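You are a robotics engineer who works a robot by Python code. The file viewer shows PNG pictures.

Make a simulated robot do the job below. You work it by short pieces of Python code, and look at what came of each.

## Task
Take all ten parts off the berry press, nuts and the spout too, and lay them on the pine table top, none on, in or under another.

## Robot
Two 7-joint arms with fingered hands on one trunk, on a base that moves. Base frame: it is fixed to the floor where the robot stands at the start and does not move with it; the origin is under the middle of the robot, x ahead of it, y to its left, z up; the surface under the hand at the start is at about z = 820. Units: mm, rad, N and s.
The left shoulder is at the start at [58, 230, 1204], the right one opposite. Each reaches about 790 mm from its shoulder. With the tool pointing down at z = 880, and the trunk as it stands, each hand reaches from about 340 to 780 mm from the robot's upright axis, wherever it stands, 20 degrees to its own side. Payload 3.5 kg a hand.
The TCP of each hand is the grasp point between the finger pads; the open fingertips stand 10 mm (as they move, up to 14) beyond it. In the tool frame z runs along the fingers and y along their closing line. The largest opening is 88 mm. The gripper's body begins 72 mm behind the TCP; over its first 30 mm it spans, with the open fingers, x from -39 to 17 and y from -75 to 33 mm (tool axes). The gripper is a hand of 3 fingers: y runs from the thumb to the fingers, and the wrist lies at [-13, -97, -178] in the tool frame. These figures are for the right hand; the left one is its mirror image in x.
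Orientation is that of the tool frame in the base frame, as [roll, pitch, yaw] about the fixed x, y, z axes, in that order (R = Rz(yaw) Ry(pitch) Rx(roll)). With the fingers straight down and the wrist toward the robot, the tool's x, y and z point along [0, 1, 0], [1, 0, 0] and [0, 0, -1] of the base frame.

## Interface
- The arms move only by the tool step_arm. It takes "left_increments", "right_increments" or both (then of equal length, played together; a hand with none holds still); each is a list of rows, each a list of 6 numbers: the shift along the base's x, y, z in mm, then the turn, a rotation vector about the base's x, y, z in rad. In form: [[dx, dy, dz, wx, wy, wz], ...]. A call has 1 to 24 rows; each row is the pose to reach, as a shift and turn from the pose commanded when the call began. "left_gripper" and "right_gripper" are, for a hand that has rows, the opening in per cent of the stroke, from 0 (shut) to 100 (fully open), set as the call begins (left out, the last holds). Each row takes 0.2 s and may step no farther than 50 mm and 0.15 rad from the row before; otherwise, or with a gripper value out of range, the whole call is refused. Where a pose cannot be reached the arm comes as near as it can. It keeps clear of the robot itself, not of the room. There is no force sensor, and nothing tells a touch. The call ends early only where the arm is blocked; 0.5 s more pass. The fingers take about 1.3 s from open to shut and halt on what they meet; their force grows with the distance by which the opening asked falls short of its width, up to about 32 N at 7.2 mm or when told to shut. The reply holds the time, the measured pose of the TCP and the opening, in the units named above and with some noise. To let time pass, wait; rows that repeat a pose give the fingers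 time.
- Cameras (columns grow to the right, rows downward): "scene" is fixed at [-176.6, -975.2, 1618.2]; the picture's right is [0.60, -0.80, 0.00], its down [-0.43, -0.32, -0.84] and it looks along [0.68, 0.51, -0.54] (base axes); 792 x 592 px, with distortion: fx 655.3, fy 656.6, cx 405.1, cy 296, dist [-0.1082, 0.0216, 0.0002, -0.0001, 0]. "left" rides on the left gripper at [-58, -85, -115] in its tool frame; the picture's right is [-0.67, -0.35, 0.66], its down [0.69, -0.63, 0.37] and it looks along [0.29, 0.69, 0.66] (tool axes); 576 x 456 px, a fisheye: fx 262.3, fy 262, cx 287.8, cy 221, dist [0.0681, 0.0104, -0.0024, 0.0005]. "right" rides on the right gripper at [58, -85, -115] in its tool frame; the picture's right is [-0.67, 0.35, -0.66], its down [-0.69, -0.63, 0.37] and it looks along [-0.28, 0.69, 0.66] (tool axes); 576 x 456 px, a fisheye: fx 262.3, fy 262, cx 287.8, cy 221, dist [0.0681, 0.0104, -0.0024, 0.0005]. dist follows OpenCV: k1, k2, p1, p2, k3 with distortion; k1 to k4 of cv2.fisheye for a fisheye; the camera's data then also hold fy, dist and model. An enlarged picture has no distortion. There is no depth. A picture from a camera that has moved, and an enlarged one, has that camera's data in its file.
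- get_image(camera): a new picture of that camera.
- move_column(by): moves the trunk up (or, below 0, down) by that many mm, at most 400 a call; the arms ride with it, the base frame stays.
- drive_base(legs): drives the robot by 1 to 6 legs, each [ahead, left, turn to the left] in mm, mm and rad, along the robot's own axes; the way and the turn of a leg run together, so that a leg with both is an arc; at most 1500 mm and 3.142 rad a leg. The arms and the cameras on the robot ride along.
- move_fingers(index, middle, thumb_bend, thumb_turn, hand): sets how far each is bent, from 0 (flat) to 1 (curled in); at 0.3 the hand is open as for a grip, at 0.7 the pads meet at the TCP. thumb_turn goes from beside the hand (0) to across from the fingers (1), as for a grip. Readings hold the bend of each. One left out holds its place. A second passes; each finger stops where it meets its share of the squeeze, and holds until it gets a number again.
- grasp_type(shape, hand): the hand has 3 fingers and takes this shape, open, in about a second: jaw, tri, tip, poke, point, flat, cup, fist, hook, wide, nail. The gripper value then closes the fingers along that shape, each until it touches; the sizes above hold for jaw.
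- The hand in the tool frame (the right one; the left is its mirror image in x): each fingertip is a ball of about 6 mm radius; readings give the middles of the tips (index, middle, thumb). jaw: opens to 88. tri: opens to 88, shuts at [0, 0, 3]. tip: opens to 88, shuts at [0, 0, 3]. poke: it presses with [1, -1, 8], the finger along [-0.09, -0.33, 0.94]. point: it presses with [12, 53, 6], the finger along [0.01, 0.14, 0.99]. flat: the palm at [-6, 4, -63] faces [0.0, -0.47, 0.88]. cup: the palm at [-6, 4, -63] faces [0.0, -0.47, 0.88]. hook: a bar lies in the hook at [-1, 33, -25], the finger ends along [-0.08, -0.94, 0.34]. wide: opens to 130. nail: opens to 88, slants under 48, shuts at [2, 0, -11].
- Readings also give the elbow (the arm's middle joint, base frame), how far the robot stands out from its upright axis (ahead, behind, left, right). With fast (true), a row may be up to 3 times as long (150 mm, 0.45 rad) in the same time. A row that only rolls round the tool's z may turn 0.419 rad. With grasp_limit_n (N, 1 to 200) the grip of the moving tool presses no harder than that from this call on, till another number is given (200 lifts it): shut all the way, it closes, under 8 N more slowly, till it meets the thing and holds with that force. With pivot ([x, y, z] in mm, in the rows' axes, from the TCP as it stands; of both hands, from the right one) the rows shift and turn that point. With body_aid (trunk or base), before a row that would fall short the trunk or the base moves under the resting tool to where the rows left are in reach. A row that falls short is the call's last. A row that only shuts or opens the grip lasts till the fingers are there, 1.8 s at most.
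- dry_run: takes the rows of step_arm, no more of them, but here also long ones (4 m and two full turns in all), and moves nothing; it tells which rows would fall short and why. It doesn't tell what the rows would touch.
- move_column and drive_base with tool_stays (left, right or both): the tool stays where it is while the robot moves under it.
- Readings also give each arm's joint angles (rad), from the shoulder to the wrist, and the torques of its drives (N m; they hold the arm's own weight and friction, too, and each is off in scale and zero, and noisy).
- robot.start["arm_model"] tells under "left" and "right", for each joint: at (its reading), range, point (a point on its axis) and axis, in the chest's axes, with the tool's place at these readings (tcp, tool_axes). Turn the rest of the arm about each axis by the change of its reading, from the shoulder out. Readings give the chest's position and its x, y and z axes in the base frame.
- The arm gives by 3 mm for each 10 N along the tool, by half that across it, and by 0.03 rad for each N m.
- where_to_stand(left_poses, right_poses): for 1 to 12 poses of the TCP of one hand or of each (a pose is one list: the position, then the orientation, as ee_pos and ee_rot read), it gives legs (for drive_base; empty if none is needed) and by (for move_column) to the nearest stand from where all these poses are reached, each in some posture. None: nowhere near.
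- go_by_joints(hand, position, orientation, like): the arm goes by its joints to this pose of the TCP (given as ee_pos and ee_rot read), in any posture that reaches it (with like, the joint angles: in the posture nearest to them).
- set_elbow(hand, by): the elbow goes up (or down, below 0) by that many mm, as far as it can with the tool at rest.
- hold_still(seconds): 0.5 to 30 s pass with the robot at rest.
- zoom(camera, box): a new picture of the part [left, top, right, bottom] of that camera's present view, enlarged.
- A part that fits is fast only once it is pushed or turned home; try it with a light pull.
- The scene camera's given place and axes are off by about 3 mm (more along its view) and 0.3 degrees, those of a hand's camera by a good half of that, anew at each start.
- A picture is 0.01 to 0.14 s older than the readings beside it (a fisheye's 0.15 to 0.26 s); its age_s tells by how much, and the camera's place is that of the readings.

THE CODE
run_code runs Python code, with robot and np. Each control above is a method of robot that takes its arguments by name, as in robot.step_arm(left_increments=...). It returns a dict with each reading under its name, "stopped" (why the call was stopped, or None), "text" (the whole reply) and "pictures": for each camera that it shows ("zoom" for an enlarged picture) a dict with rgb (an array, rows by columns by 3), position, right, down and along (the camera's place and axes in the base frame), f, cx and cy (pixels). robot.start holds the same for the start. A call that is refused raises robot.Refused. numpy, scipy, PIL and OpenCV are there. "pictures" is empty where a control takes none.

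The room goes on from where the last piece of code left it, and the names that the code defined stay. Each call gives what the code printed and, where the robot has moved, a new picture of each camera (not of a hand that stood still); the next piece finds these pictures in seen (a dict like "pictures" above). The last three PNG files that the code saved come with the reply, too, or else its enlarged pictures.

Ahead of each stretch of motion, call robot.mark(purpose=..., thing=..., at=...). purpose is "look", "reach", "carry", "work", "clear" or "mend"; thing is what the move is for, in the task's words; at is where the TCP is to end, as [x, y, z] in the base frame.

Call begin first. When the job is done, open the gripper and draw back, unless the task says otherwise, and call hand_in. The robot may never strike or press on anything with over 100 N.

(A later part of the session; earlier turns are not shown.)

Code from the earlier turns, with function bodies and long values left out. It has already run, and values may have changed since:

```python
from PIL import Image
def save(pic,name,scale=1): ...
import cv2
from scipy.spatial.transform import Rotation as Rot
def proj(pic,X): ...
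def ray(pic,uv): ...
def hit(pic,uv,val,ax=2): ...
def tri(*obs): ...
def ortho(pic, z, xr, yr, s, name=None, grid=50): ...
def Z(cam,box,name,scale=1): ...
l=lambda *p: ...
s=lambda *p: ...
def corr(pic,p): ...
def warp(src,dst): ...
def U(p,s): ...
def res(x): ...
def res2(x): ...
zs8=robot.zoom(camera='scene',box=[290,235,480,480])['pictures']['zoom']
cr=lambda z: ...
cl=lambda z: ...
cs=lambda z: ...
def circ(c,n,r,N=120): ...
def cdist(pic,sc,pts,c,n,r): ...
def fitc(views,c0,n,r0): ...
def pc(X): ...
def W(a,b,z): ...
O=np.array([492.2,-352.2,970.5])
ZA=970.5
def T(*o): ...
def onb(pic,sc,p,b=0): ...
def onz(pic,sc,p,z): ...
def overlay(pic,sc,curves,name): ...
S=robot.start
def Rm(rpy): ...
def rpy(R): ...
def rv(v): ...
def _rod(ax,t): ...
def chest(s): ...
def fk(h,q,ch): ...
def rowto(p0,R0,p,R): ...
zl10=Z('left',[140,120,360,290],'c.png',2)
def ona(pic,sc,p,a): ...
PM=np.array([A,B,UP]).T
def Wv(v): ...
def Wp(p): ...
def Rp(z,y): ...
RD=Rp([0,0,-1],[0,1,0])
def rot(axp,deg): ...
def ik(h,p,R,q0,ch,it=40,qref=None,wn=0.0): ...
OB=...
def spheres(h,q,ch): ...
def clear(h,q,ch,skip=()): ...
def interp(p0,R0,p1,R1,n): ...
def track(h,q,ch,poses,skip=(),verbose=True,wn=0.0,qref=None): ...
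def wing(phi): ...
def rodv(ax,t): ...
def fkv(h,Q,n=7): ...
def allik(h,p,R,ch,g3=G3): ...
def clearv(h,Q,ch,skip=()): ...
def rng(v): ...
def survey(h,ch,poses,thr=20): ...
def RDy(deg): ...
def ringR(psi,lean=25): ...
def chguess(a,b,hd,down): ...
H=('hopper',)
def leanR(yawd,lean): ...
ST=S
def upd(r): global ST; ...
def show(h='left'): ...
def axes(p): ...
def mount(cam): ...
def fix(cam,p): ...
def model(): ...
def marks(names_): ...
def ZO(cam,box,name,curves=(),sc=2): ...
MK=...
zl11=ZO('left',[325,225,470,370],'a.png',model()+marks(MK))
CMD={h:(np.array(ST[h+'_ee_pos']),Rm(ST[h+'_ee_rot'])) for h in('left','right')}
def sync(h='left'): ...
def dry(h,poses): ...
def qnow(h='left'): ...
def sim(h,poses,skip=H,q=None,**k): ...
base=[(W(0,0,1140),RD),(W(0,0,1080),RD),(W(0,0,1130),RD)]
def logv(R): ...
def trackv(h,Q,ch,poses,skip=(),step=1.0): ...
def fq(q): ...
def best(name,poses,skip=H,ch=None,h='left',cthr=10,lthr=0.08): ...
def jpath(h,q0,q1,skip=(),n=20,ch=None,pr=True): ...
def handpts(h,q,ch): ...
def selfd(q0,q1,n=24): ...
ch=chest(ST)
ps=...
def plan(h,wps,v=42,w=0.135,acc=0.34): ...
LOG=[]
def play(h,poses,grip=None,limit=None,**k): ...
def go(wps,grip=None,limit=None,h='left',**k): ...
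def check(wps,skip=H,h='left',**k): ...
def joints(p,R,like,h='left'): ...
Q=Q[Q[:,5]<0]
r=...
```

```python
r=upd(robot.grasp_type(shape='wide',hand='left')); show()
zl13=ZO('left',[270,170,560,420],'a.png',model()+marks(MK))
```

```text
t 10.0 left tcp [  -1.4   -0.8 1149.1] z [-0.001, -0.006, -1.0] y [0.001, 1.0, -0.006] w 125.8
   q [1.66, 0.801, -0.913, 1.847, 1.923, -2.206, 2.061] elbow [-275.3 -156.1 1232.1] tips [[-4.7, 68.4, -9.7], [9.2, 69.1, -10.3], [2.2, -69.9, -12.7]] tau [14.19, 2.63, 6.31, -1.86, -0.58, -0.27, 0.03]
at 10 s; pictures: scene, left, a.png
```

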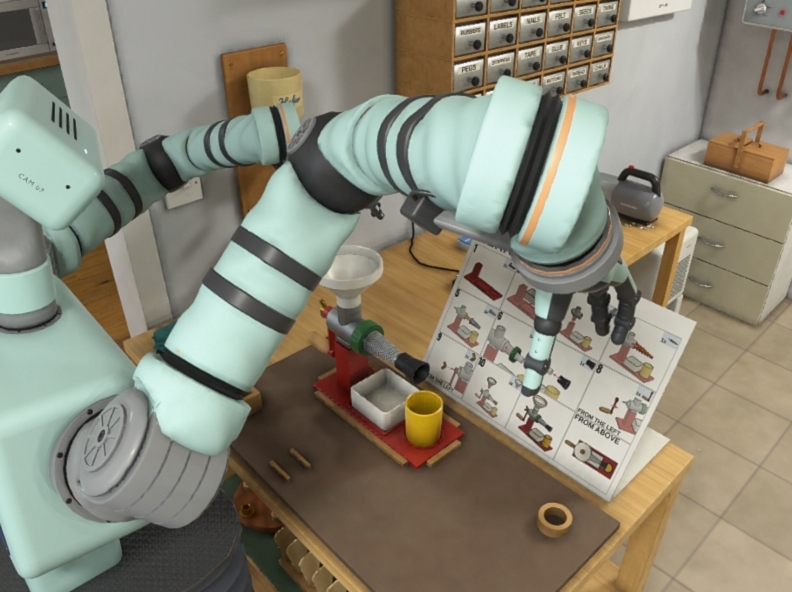

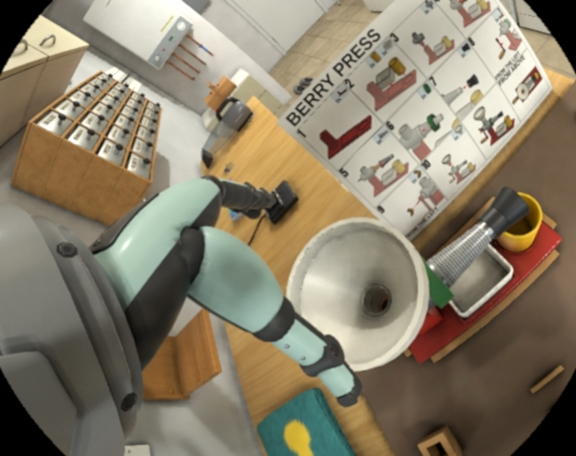

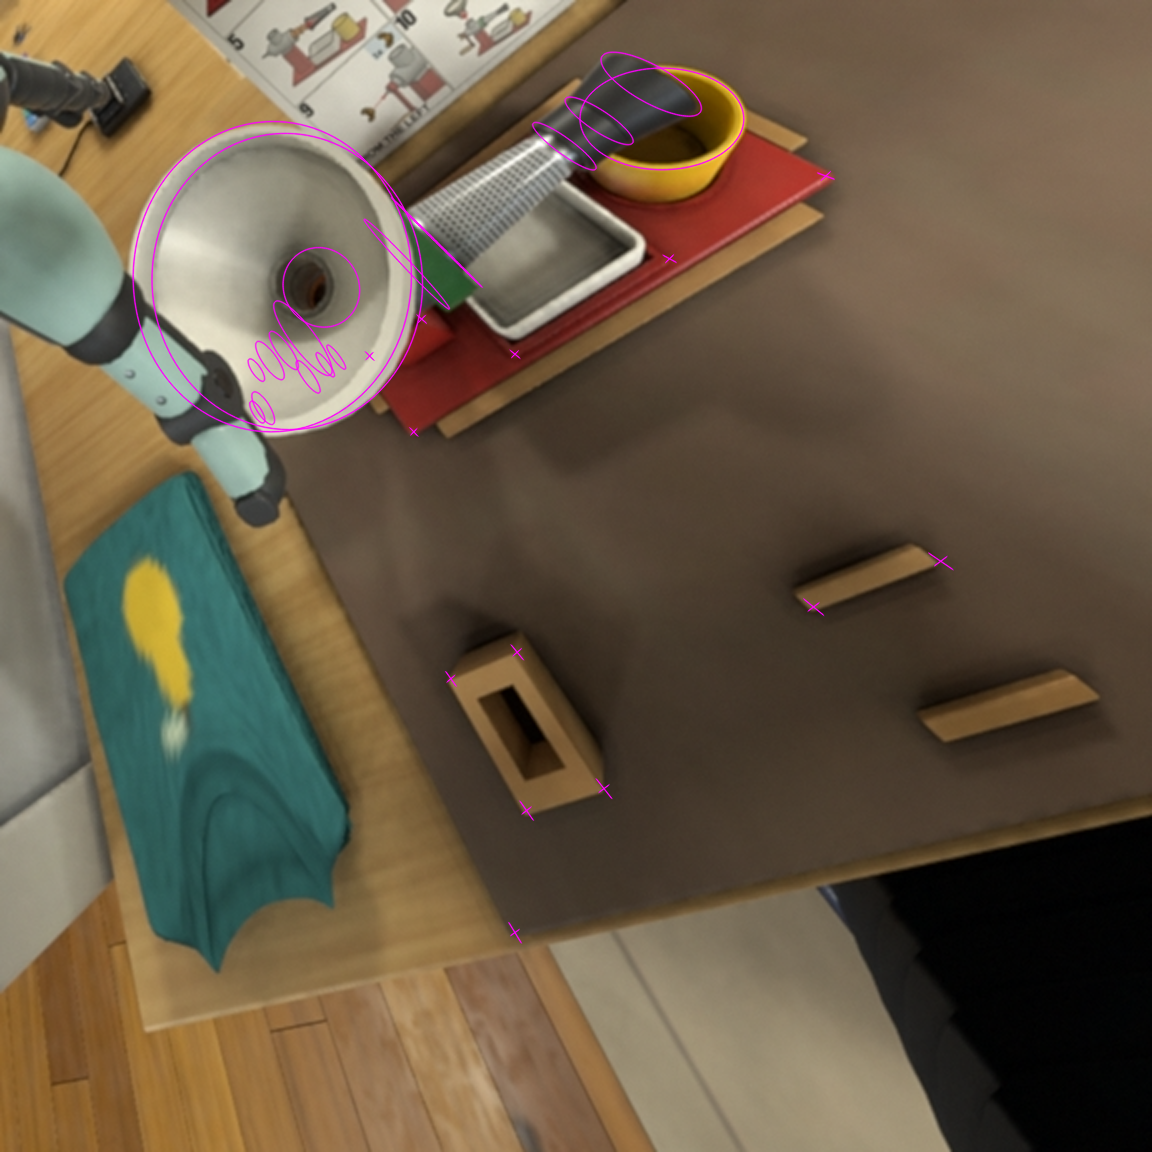

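```python
def grip(g,limit=None,h='left',n=1):
    ok=play(h,[CMD[h]]*n,g,limit); print('   width',ST[h+'_grip_width'],'tips',ST[h+'_fingertips']); return ok
go([(W(2,0,1105),RD,1),(W(2,0,1082.5),RD,0.35)]); show()
grip(0,12); show()
zl=ZO('left',[190,120,480,430],'a.png',model())
```

```text
rows 5 off [-1.2  0.6  0.1] [-5.0, 1.0, -1.0] mrad
t 11.4 left tcp [   0.8    0.6 1082.6] z [-0.001, -0.005, -1.0] y [0.001, 1.0, -0.005] w 128.9
   q [1.496, 0.764, -0.937, 1.92, 1.733, -2.147, 2.066] elbow [-283.7 -157.3 1185.2] tips [[-5.5, 71.1, -12.1], [8.5, 71.1, -10.5], [-0.3, -71.0, -12.8]] tau [14.11, 2.23, 6.46, -0.94, -0.49, -0.25, 0.04]
rows 1 off [-0.8 -0.1  0. ] [-5.0, 1.0, -1.0] mrad
   width 119.0 tips [[-4.6, 62.4, -6.1], [8.8, 60.9, -2.5], [0.4, -68.7, -11.1]]
t 12.5 left tcp [   1.2   -0.1 1082.5] z [-0.001, -0.005, -1.0] y [0.001, 1.0, -0.005] w 119.0
   q [1.494, 0.764, -0.935, 1.918, 1.73, -2.145, 2.063] elbow [-281.3 -156.5 1183.1] tips [[-4.6, 62.4, -6.1], [8.8, 60.9, -2.5], [0.4, -68.7, -11.1]] tau [13.81, 2.72, 6.09, -0.71, -0.18, -0.18, 0.05]
at 12 s; pictures: scene, left, a.png
```

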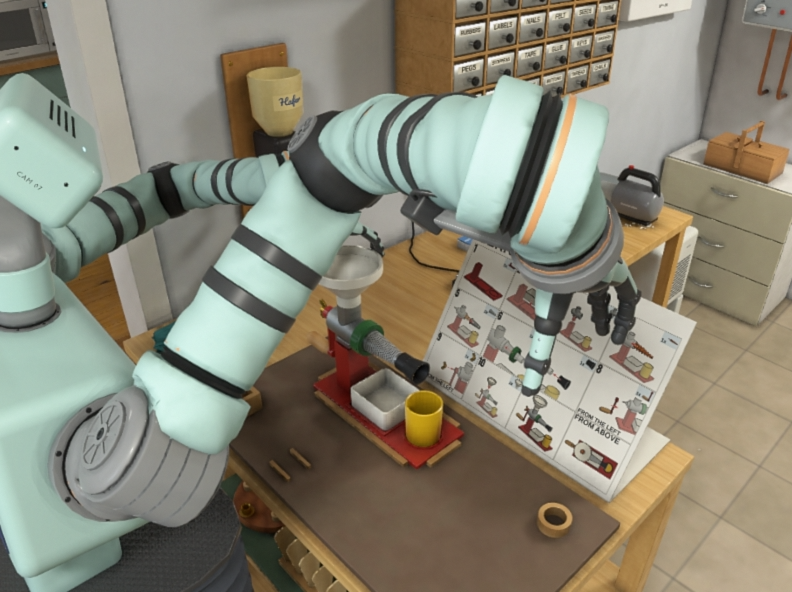

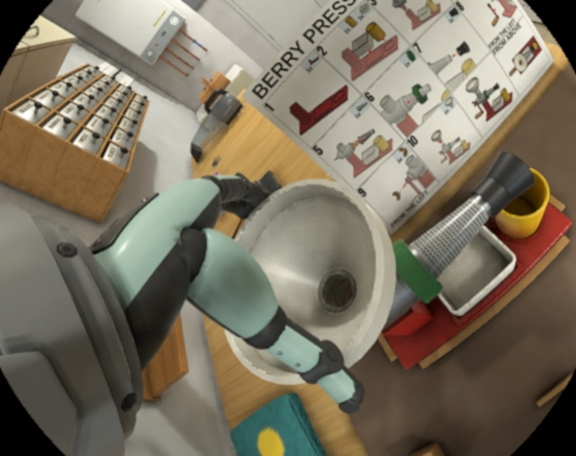

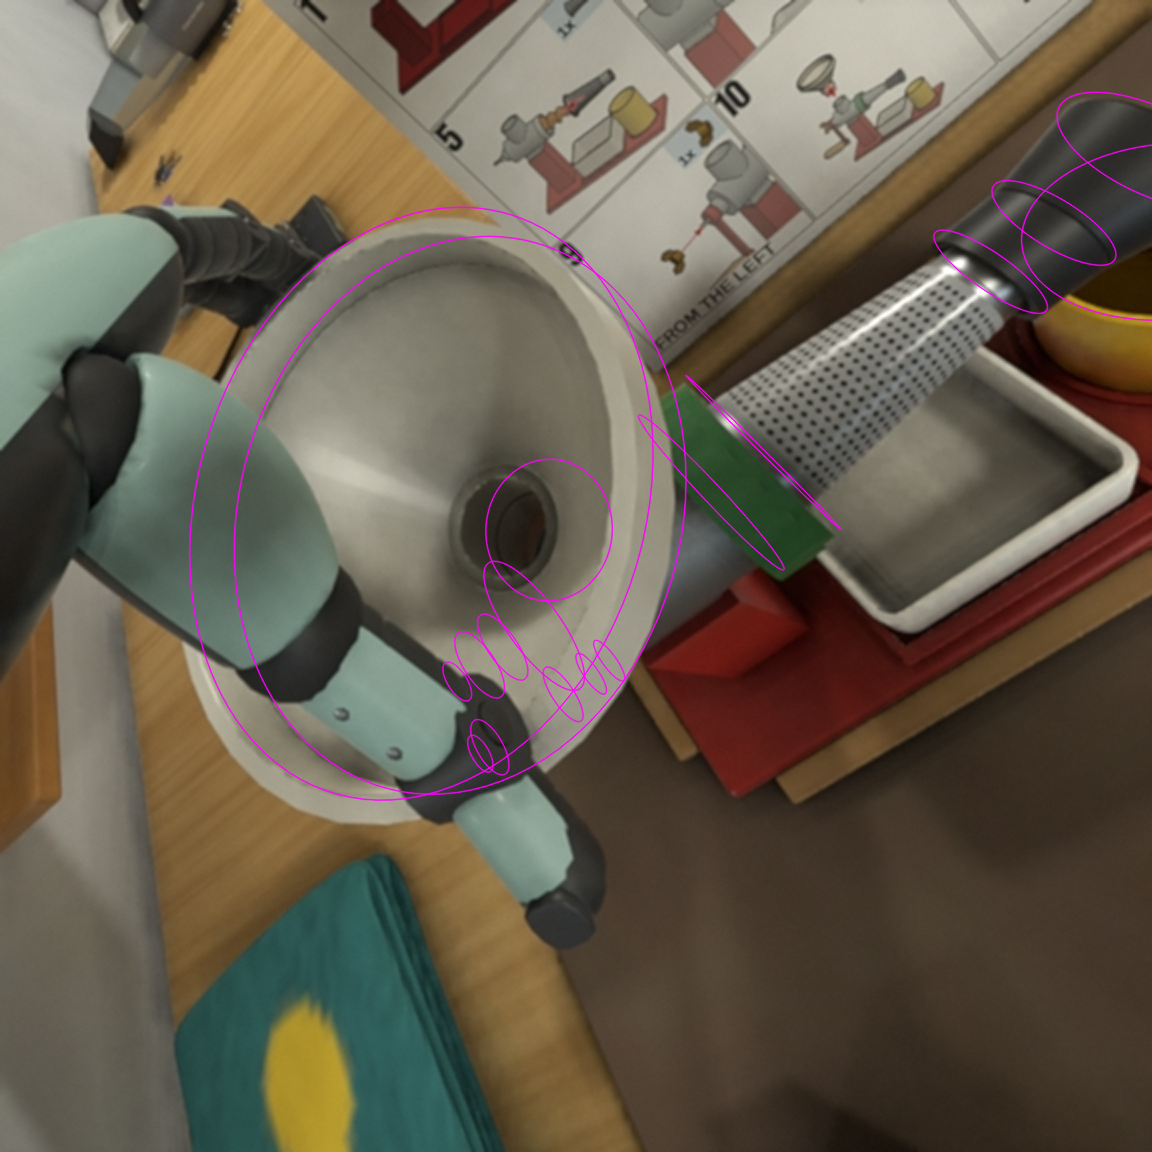

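```python
def gray(p): return cv2.cvtColor(np.ascontiguousarray(p['rgb']).astype(np.uint8),cv2.COLOR_RGB2GRAY).astype(np.float32)
def blend(a,b,name,sc=1.5):
    ga,gb=gray(a),gray(b); gb=gb*ga.mean()/gb.mean(); im=np.clip(np.stack([ga,gb,gb],-1)*1.3,0,255).astype(np.uint8); Image.fromarray(cv2.resize(im,None,fx=sc,fy=sc,interpolation=cv2.INTER_CUBIC)).save(name)
z=robot.zoom(camera='scene',box=[290,235,480,480])['pictures']['zoom']; blend(zs8,z,'a.png',2)
z=Z('scene',[300,220,400,310],'b.png',1.5)
```

```text
at 12 s; pictures: a.png, b.png
```

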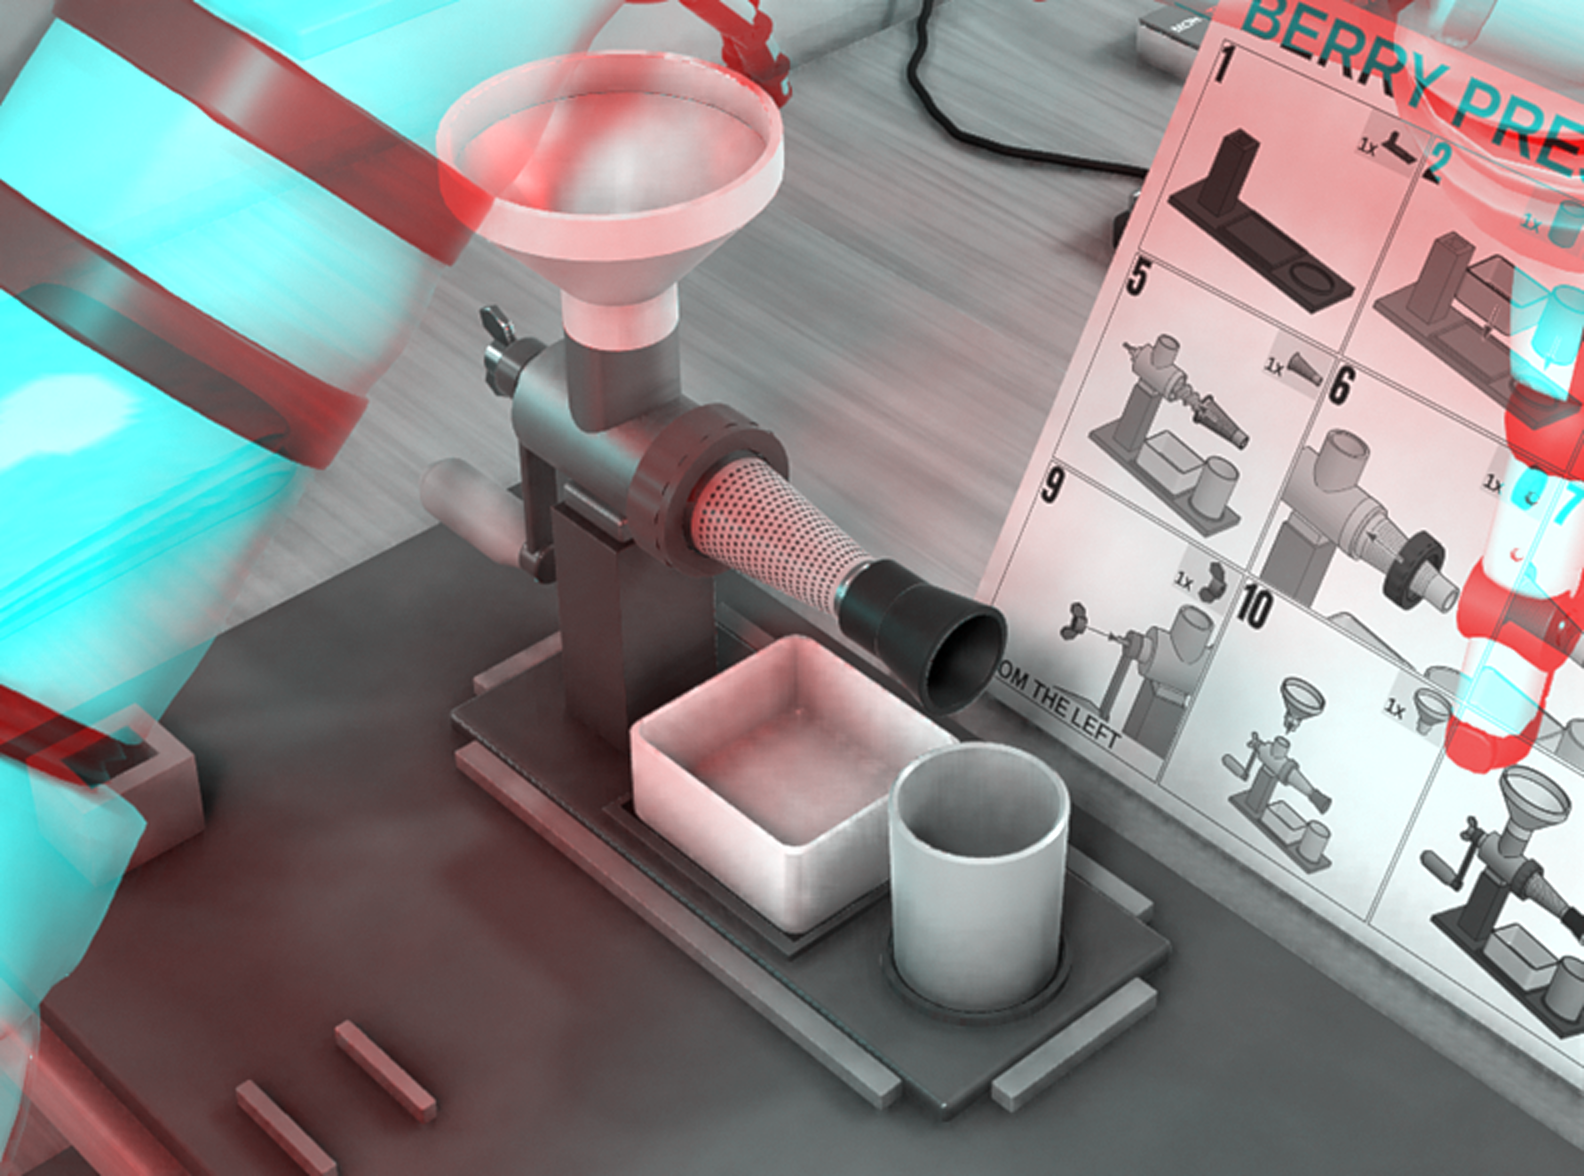

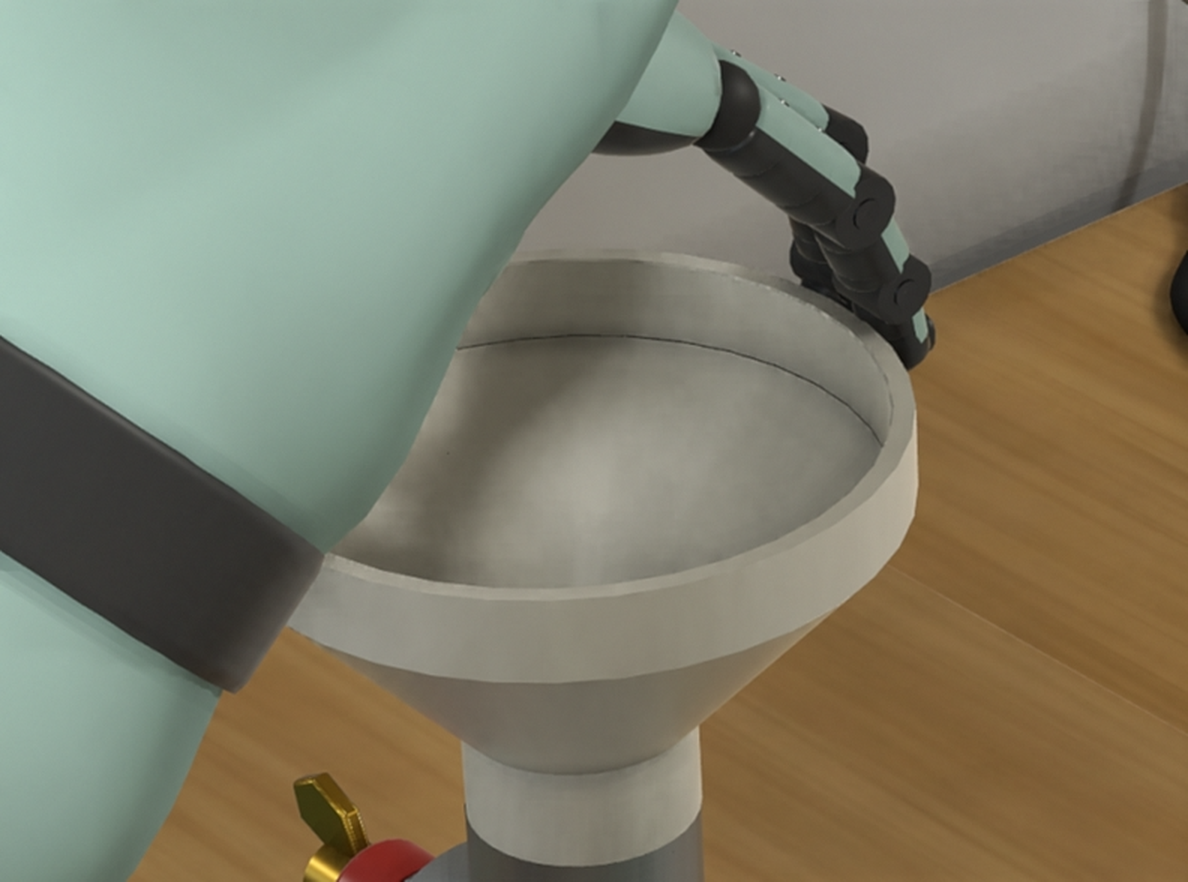

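```python
zl14=zl
robot.mark(purpose='carry',thing='hopper',at=W(-228,215,880).tolist())
go([(W(2,0,1092),RD,0.15),(W(2,0,1125),RD,0.3)]); show()
z=robot.zoom(camera='scene',box=[290,235,480,480])['pictures']['zoom']; save(z,'a.png',1.5)
zl=ZO('left',[190,120,480,430],'b.png')
```

```text
rows 5 off [1.1 1.8 0.3] [-6.0, 1.0, -1.0] mrad
t 14.0 left tcp [   3.1    1.8 1125.3] z [-0.001, -0.006, -1.0] y [0.001, 1.0, -0.006] w 93.4
   q [1.585, 0.775, -0.909, 1.873, 1.848, -2.197, 2.068] elbow [-275.4 -159.6 1212. ] tips [[-4.7, 50.7, 1.0], [9.0, 49.0, 3.1], [0.1, -54.0, -1.1]] tau [14.33, 2.91, 6.25, -1.19, -0.55, -0.25, 0.09]
at 16 s; pictures: scene, left, a.png, b.png
```

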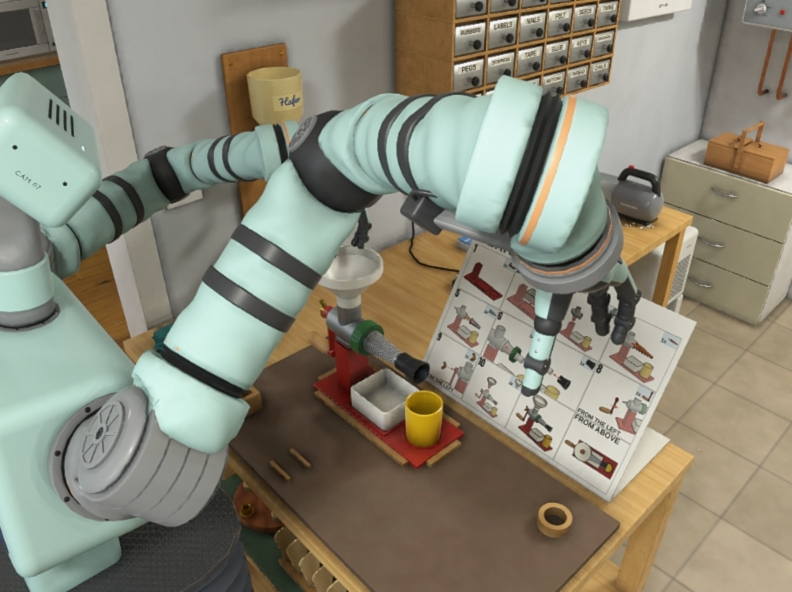

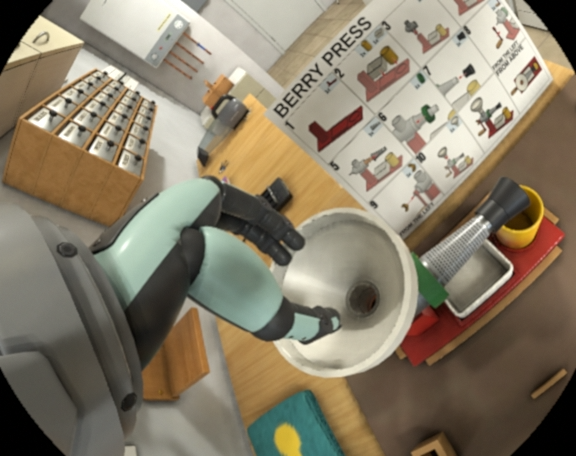

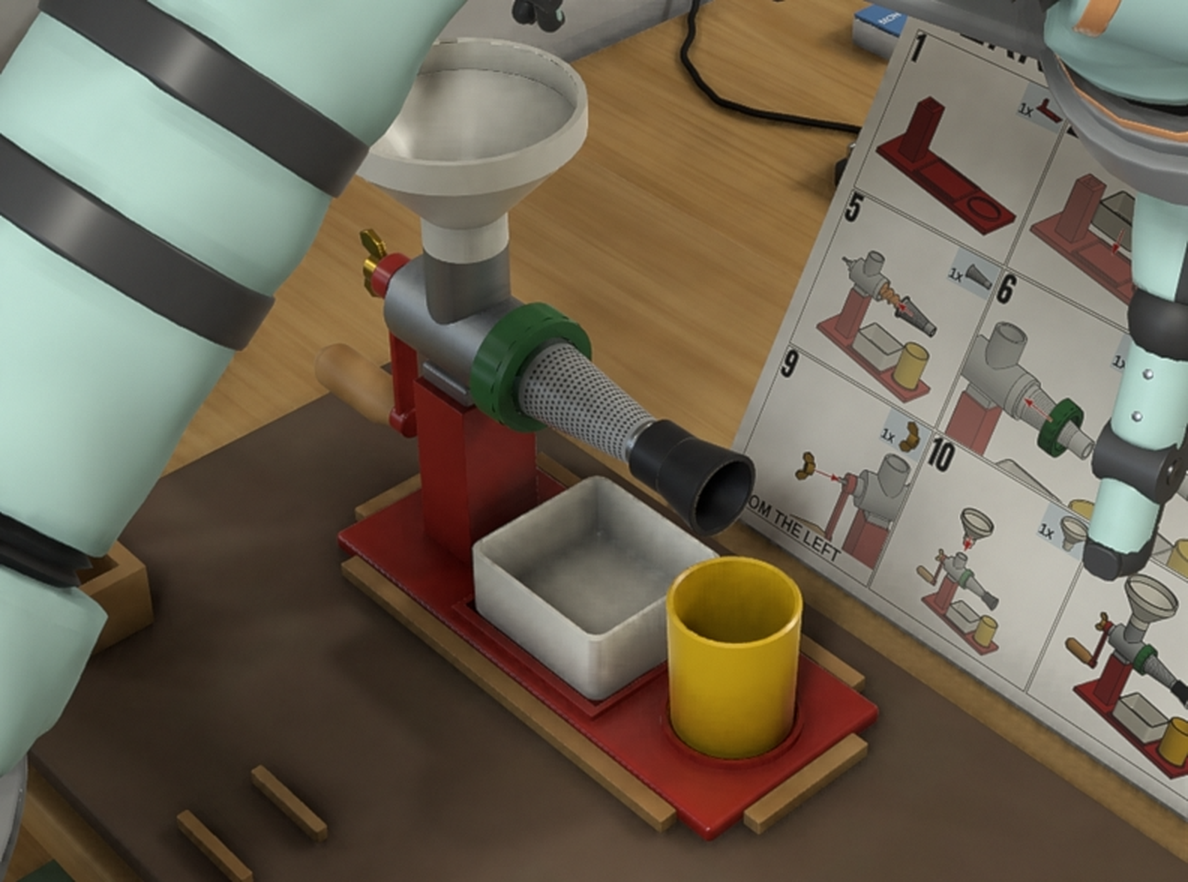

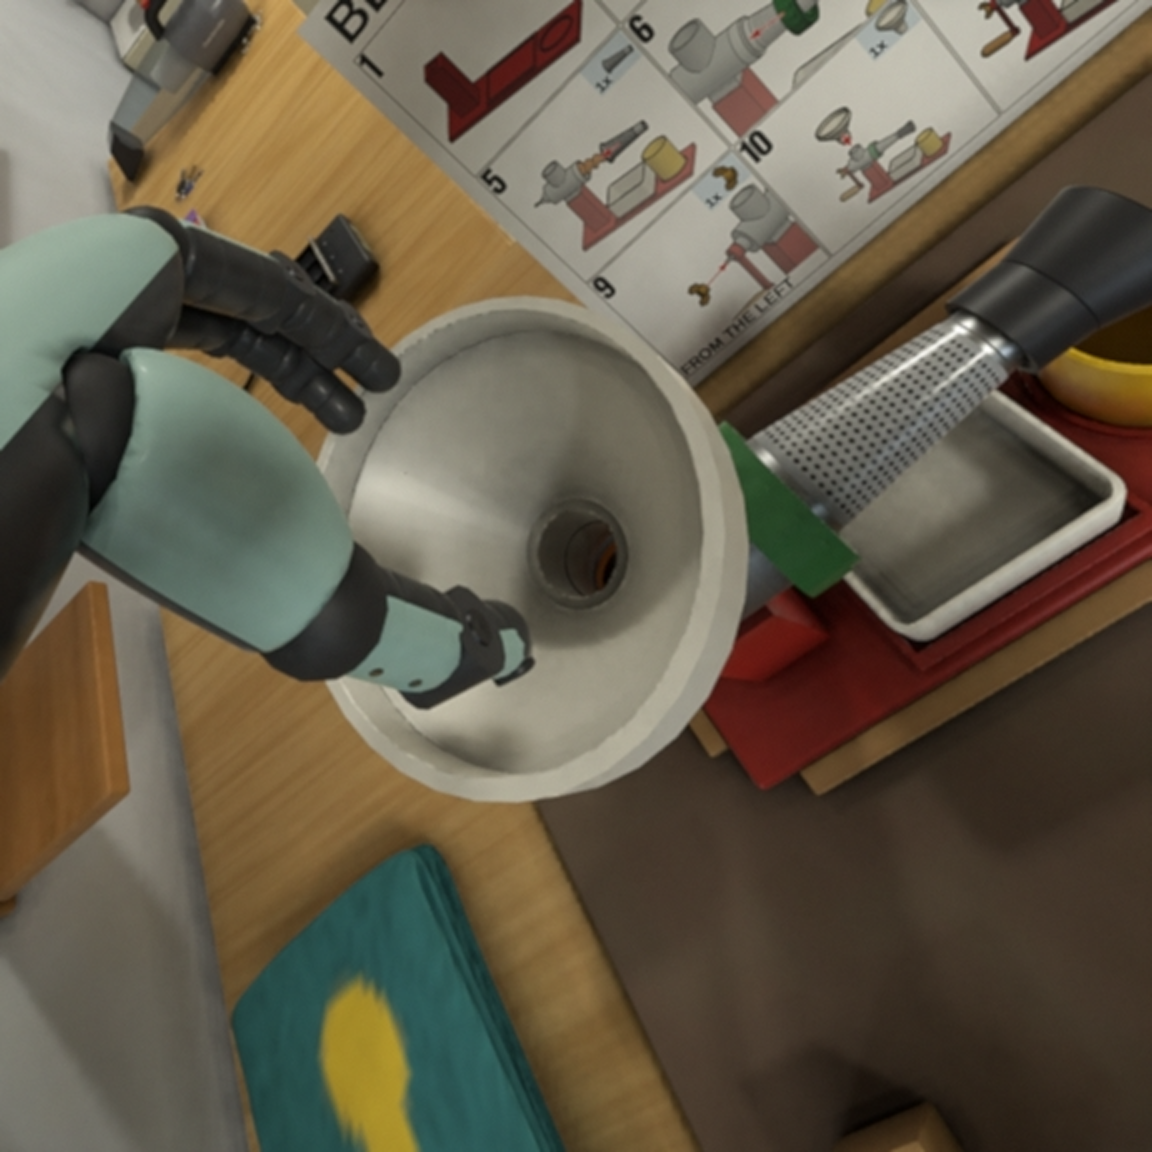

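```python
zl15=zl
def ball(pic,c,r=6):
    d=c-np.asarray(pic['position']); return circ(c,d/np.linalg.norm(d),r,40)
def tipsW(s,h='left'): return np.array(s[h+'_ee_pos'])+np.array(s[h+'_fingertips'])@Rm(s[h+'_ee_rot']).T
overlay(zl10,2,[ball(zl10,c) for c in tipsW(S)],'a.png')
r=robot.zoom(camera='left',box=[230,190,370,350]); print({k:r[k] for k in r if k.startswith('left') or k=='time'})
zl16=r['pictures']['zoom']; s16=r if 'left_fingertips' in r else ST
overlay(zl16,2,[ball(zl16,c) for c in tipsW(s16)],'b.png')
overlay(zl11,2,[ball(zl11,c) for c in (W(144.3,-109.4,1313.5)+np.array(S['left_fingertips'])@Rm([-3.14,-0.004,1.39]).T)],'c.png')
```

```text
{}
at 17 s; pictures: a.png, b.png, c.png
```

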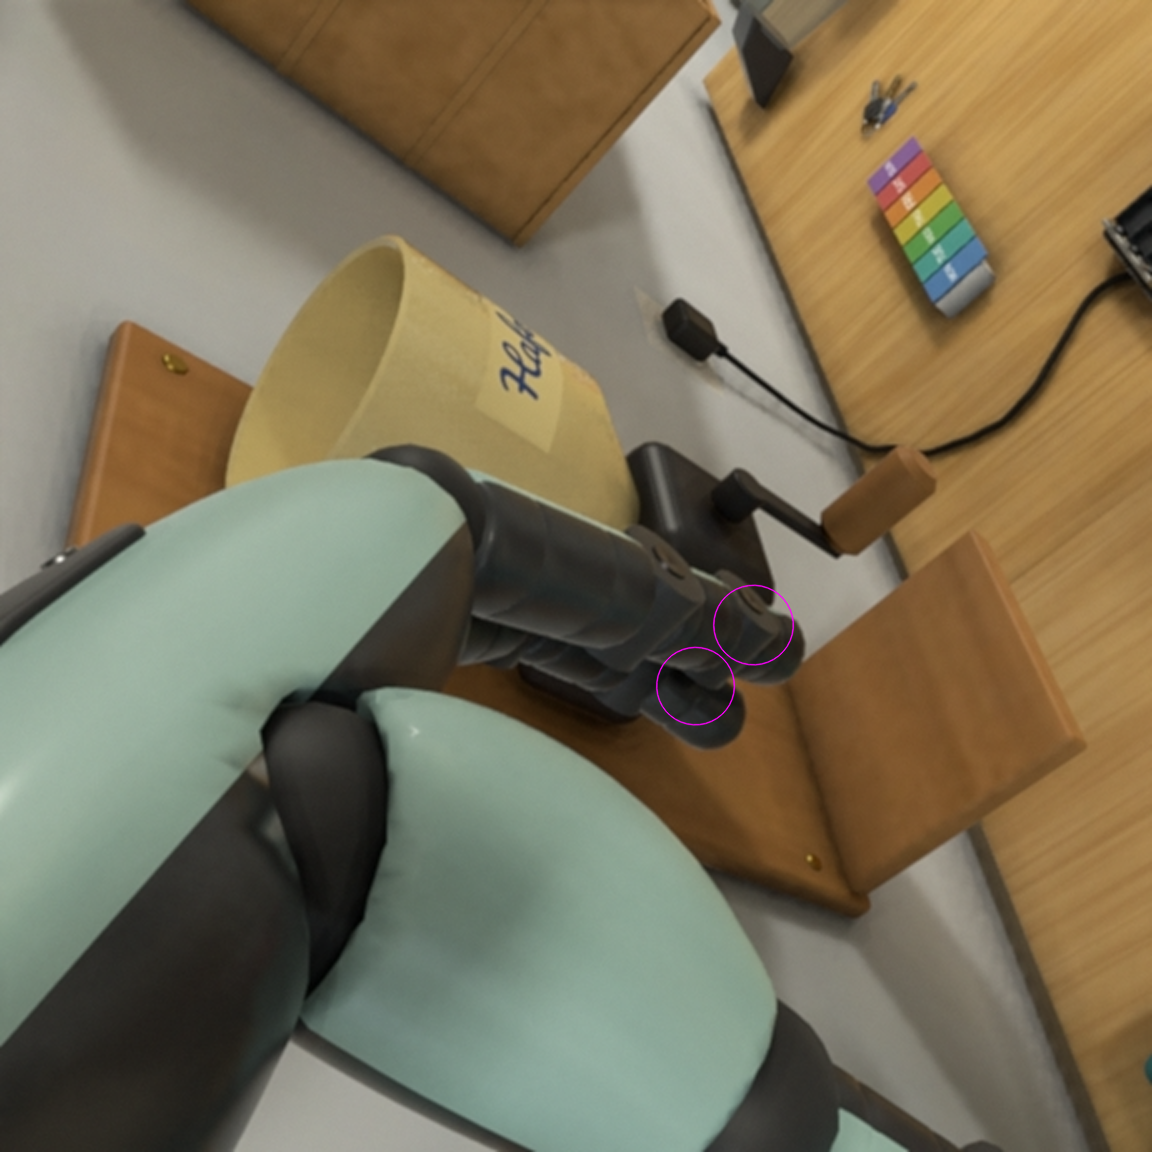

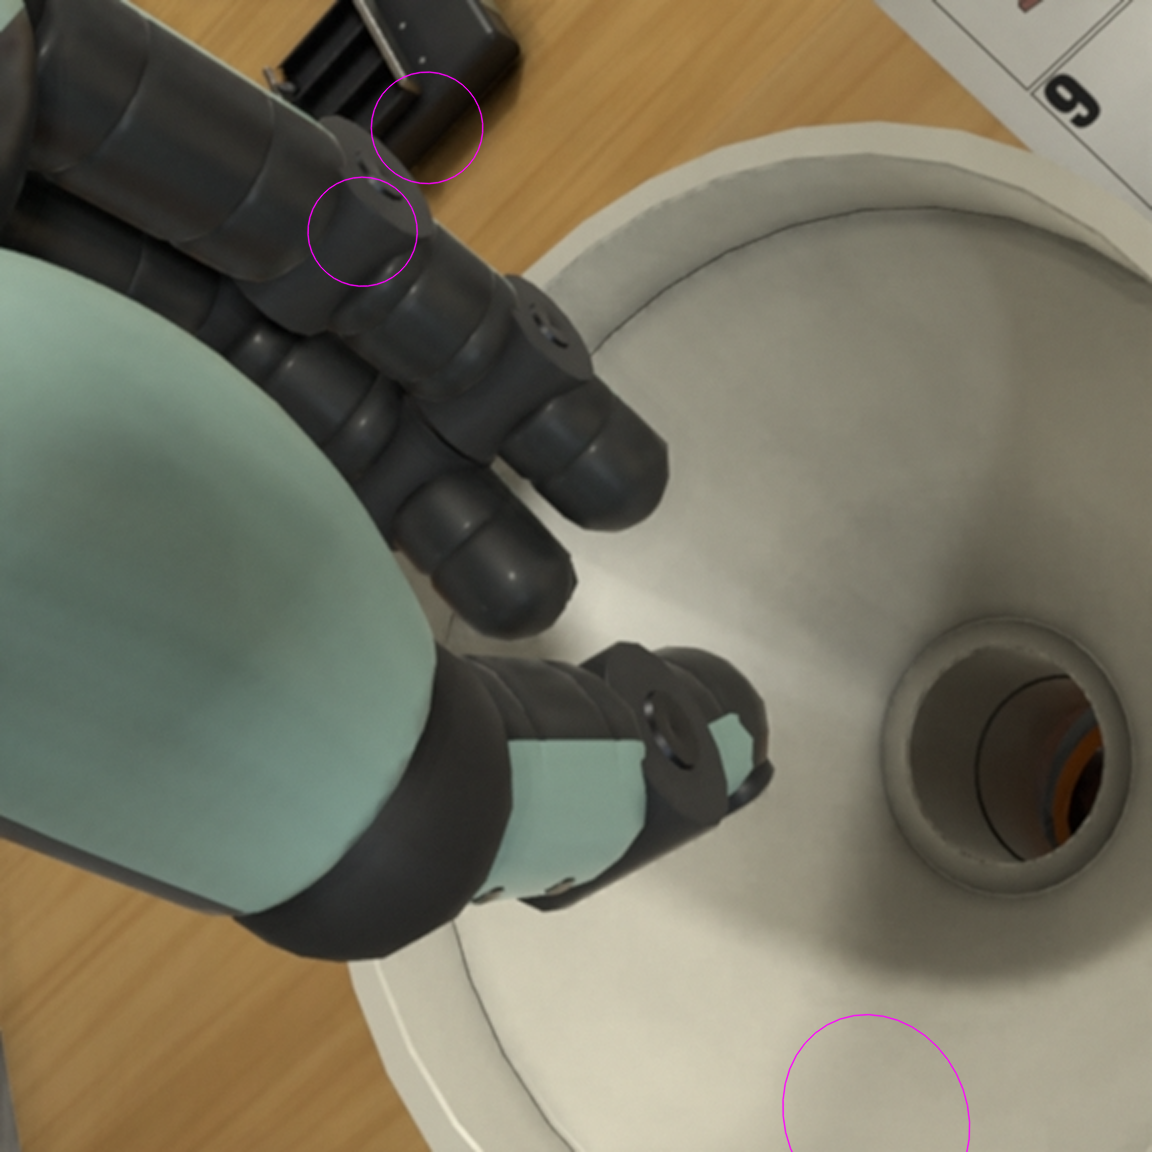

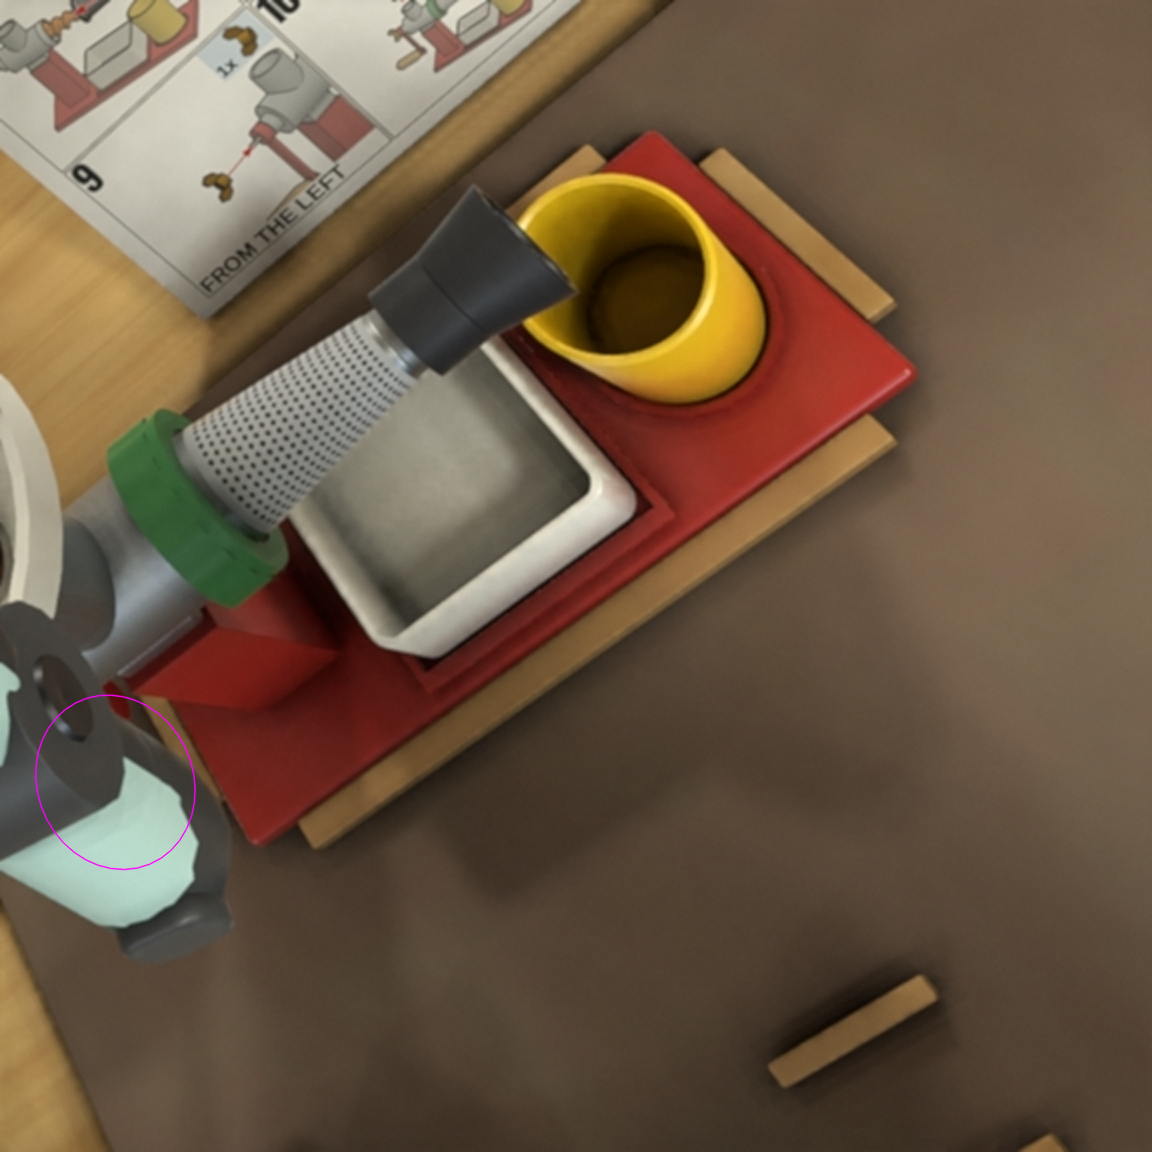

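```python
from scipy.spatial import cKDTree
def rev(c,ax,prof,ds=3.):
    P=[]; ax=np.asarray(ax,float); e1=np.cross(ax,[0,0,1.]) if abs(ax[2])<.9 else np.array([1.,0,0]); e1=e1/np.linalg.norm(e1); e2=np.cross(ax,e1)
    for (h0,r0),(h1,r1) in zip(prof[:-1],prof[1:]):
        for t in np.linspace(0,1,max(2,int(np.hypot(h1-h0,r1-r0)/ds)+1)):
            hh=h0+(h1-h0)*t; r_=r0+(r1-r0)*t; th=np.linspace(0,2*np.pi,max(4,int(2*np.pi*r_/ds)),endpoint=False)
            P.append(np.asarray(c,float)+hh*ax+r_*(np.outer(np.cos(th),e1)+np.outer(np.sin(th),e2)))
    return np.vstack(P)
def boxc(a0,a1,b0,b1,z0,z1,ds=4.):
    g=[np.linspace(l_,h_,max(2,int((h_-l_)/ds)+1)) for l_,h_ in((a0,a1),(b0,b1),(z0,z1))]; X=np.stack(np.meshgrid(*g,indexing='ij'),-1).reshape(-1,3)
    m=((X==[a0,b0,z0])|(X==[a1,b1,z1])).any(1); return X[m]
ax_=[1,0,0]; c_=[0,0,ZA]
CL={'hopper':rev([0,0,0],[0,0,1],[(1020,19),(1036,19),(1081,58),(1095,58),(1095,53)]),
'body':np.vstack([rev(c_,ax_,[(-51,4),(-51,11),(-37.5,11),(-37.5,23.5),(45,23.5)]),rev([0,0,0],[0,0,1],[(985,19),(1020,19),(1020,15)]),boxc(-17,17,-15,15,941,950)]),
'ring':rev(c_,ax_,[(35,23),(35,29),(54,29),(54,21)]),'screen':rev(c_,ax_,[(54,21),(124,13),(146,12)]),'spout':rev(c_,ax_,[(128,12),(128,16),(146,16),(171,21)]),
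'wing':np.vstack([rev(c_,ax_,[(-63,7),(-74,7),(-77,3)]),boxc(-85,-68,-2,2,ZA-18.5,ZA+18.5,2)]),
'crank':np.vstack([rev(c_,ax_,[(-52,12),(-63,12),(-63,4)]),boxc(-61,-54,-7,7,885,960),rev([0,0,885],ax_,[(-51,9),(-62,9),(-78,12),(-122,12),(-128,8)])]),
'base':np.vstack([boxc(-19,19,-20,20,846,941),boxc(-48,220,-53,53,835,846)]),'tray':boxc(43,134,-40,40,846,886),'cup':rev([179,0,0],[0,0,1],[(846,29.5),(915,29.5)])}
TREE={k:cKDTree(v) for k,v in CL.items()}
def tipz(w): return np.interp(w,[0,20,45,70,88,105,116,130],[3,6,7,5.5,2.5,-2,-6,-11.5])
def handsph(w):
    y=w/2+6; z=tipz(w); L=[]
    def chain(pts,rs,n):
        for (p,q),(r0,r1) in zip(zip(pts[:-1],pts[1:]),zip(rs[:-1],rs[1:])):
            for t in np.linspace(0,1,5): L.append((np.array(p)*(1-t)+np.array(q)*t,r0*(1-t)+r1*t,n))
    chain([(-9,22,-68),(-8,0.55*y+20,-36+z*.5),(-6,0.85*y+8,-16+z),(-5,y,z)],[10,8,7.5,6],'index')
    chain([(13,22,-68),(12,0.55*y+20,-36+z*.5),(10,0.85*y+8,-16+z),(9,y,z)],[10,8,7.5,6],'middle')
    chain([(0,-28,-85),(0,-(0.3*y+26),-50),(0,-(0.7*y+14),-20+z),(0,-y,z)],[17,12,8.5,6.5],'thumb')
    for c,r_,n in(((13,-45,-108),42,'flange'),((2,2,-80),19,'palm'),((21,2,-84),18,'palm'),((-65,-100,-132),30,'cam'),((-25,-75,-122),14,'cam'),((13,-64,-134),48,'wrist7'),((13,-97,-178),60,'wrist')): L.append((np.array(c,float),r_,n))
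    return np.array([x[0] for x in L]),np.array([x[1] for x in L]),[x[2] for x in L]
ROOM=['table','mat','shirt','wall','switch','shelf','mill','millcrank','block']+['sheet%d'%i for i in range(8)]
def hclear(poses,w,skip=(),top=4):
    C0,rr,nm=handsph(w); res_={}
    for i,(p,R) in enumerate(poses):
        C=(p+C0@R.T-[O[0],O[1],0])@PM
        for k in list(TREE)+ROOM:
            if k in skip: continue
            if k in TREE: d=TREE[k].query(C)[0]-rr
            else: b=np.array(OB[k],float); d=np.linalg.norm(np.maximum(np.maximum(b[0::2]-C,C-b[1::2]),0),axis=1)-rr
            j=d.argmin(); res_[k]=min(res_.get(k,(1e9,)),(round(float(d[j])),nm[j],i))
    return sorted([(v,k) for k,v in res_.items()])[:top]
def dense(wps,h='left',p0=None):
    out=[]; a=p0 or CMD[h]
    for x in wps:
        n=int(max(2,np.linalg.norm(x[0]-a[0])/6,np.linalg.norm(Rot.from_matrix(x[1]@a[1].T).as_rotvec())/0.04)); out+=interp(a[0],a[1],x[0],x[1],n); a=x[:2]
    return out
for yw in(35,50,65):
    Rg=leanR(yw,90); pg=W(0,0,1031)-5*Rg[:,2]
    wps=[(W(-55,-55,1135),leanR(yw*.4,30),1),(pg-95*Rg[:,2]+[0,0,25],leanR(yw*.9,80),1),(pg-55*Rg[:,2],Rg,1),(pg,Rg,.4)]
    print('yaw',yw); r=check(wps); print(hclear(dense([(p,R) for p,R in plan('left',wps)]),62))
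    for yp in(60,75):
        Rq=leanR(yp,28); ps=[(pg,Rg),(pg+[0,0,45],Rg),(W(-150,80,1050),leanR((yw+yp)/2,55)),(W(-215,165,900),Rq),(W(-275,170,856),Rq),(W(-275,170,848),Rq)]
        rr=trackv('left',r['h'][0,-1],chest(ST),ps,H); print('   place',yp,'e %.0f c %.0f l %.2f'%(rr['e'][0],rr['c'][0],rr['l'][0]),fq(rr['h'][0,-1]),hclear(dense(ps[1:],p0=ps[0]),38,skip=H,top=3))
```

```text
yaw 35
rows 18 e 3 lim 0.00 vmax 0.13 (-16, 'upper', 'wall') [0.3 0.3 -0.5 2.2 -0.1 -0.8 2.4] | every row is in reach
[((8, 'index', 47), 'hopper'), ((12, 'middle', 48), 'body'), ((21, 'middle', 47), 'wing'), ((27, 'middle', 49), 'crank')]
   place 60 e 0 c 13 l 0.25 [0.8 0.6 -0.5 1.2 0.6 -1.3 2.0] [((4, 'middle', 0), 'body'), ((12, 'middle', 78), 'table'), ((13, 'flange', 76), 'shelf')]
   place 75 e 0 c 37 l 0.25 [0.8 0.5 -0.4 1.1 0.4 -1.5 2.3] [((4, 'middle', 0), 'body'), ((12, 'middle', 78), 'table'), ((28, 'middle', 0), 'wing')]
yaw 50
rows 19 e 64 lim 0.00 vmax 0.14 (-13, 'upper', 'wall') [0.4 0.4 -0.7 2.2 -0.3 -1.3 3.0] | left hand would fall short: row 10, 11, 12, 13, 14, 15, 16, 17 (row 10: joint 4 at its end (1 is at the shoulder); short by 12.0 mm and 0.14 rad; another posture of the arm reaches the last pose; with body_aid the robot looks for a place from which the rows are in reach)
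[((8, 'index', 50), 'hopper'), ((12, 'middle', 51), 'body'), ((24, 'middle', 50), 'wing'), ((29, 'middle', 50), 'crank')]
   place 60 e 0 c 13 l 0.04 [0.8 0.7 -0.5 1.2 0.6 -1.3 2.1] [((4, 'middle', 0), 'body'), ((12, 'middle', 78), 'table'), ((13, 'flange', 76), 'shelf')]
   place 75 e 0 c 37 l 0.04 [0.9 0.5 -0.4 1.1 0.5 -1.5 2.4] [((4, 'middle', 0), 'body'), ((12, 'middle', 78), 'table'), ((30, 'palm', 76), 'shelf')]
yaw 65
rows 20 e 72 lim 0.00 vmax 0.19 (9, 'upper', 'wall') [0.4 0.2 -0.7 2.1 -0.6 -1.5 3.0] | left hand would fall short: row 10, 11, 12, 13, 14, 15, 16, 17, 18 (row 10: joint 4, 7 at its end (1 is at the shoulder); short by 10.0 mm and 0.122 rad; another posture of the arm reaches the last pose; with body_aid the robot looks for a place from which the rows are in reach)
[((8, 'index', 53), 'hopper'), ((12, 'middle', 54), 'body'), ((27, 'thumb', 55), 'ring'), ((29, 'middle', 54), 'wing')]
   place 60 e 0 c 13 l 0.04 [0.8 0.5 -0.3 1.2 0.5 -1.3 1.9] [((4, 'middle', 0), 'body'), ((12, 'middle', 78), 'table'), ((13, 'flange', 76), 'shelf')]
   place 75 e 0 c 37 l 0.04 [0.8 0.4 -0.2 1.1 0.3 -1.5 2.2] [((4, 'middle', 0), 'body'), ((12, 'middle', 78), 'table'), ((30, 'palm', 76), 'shelf')]
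at 17 s; pictures: scene, left
```

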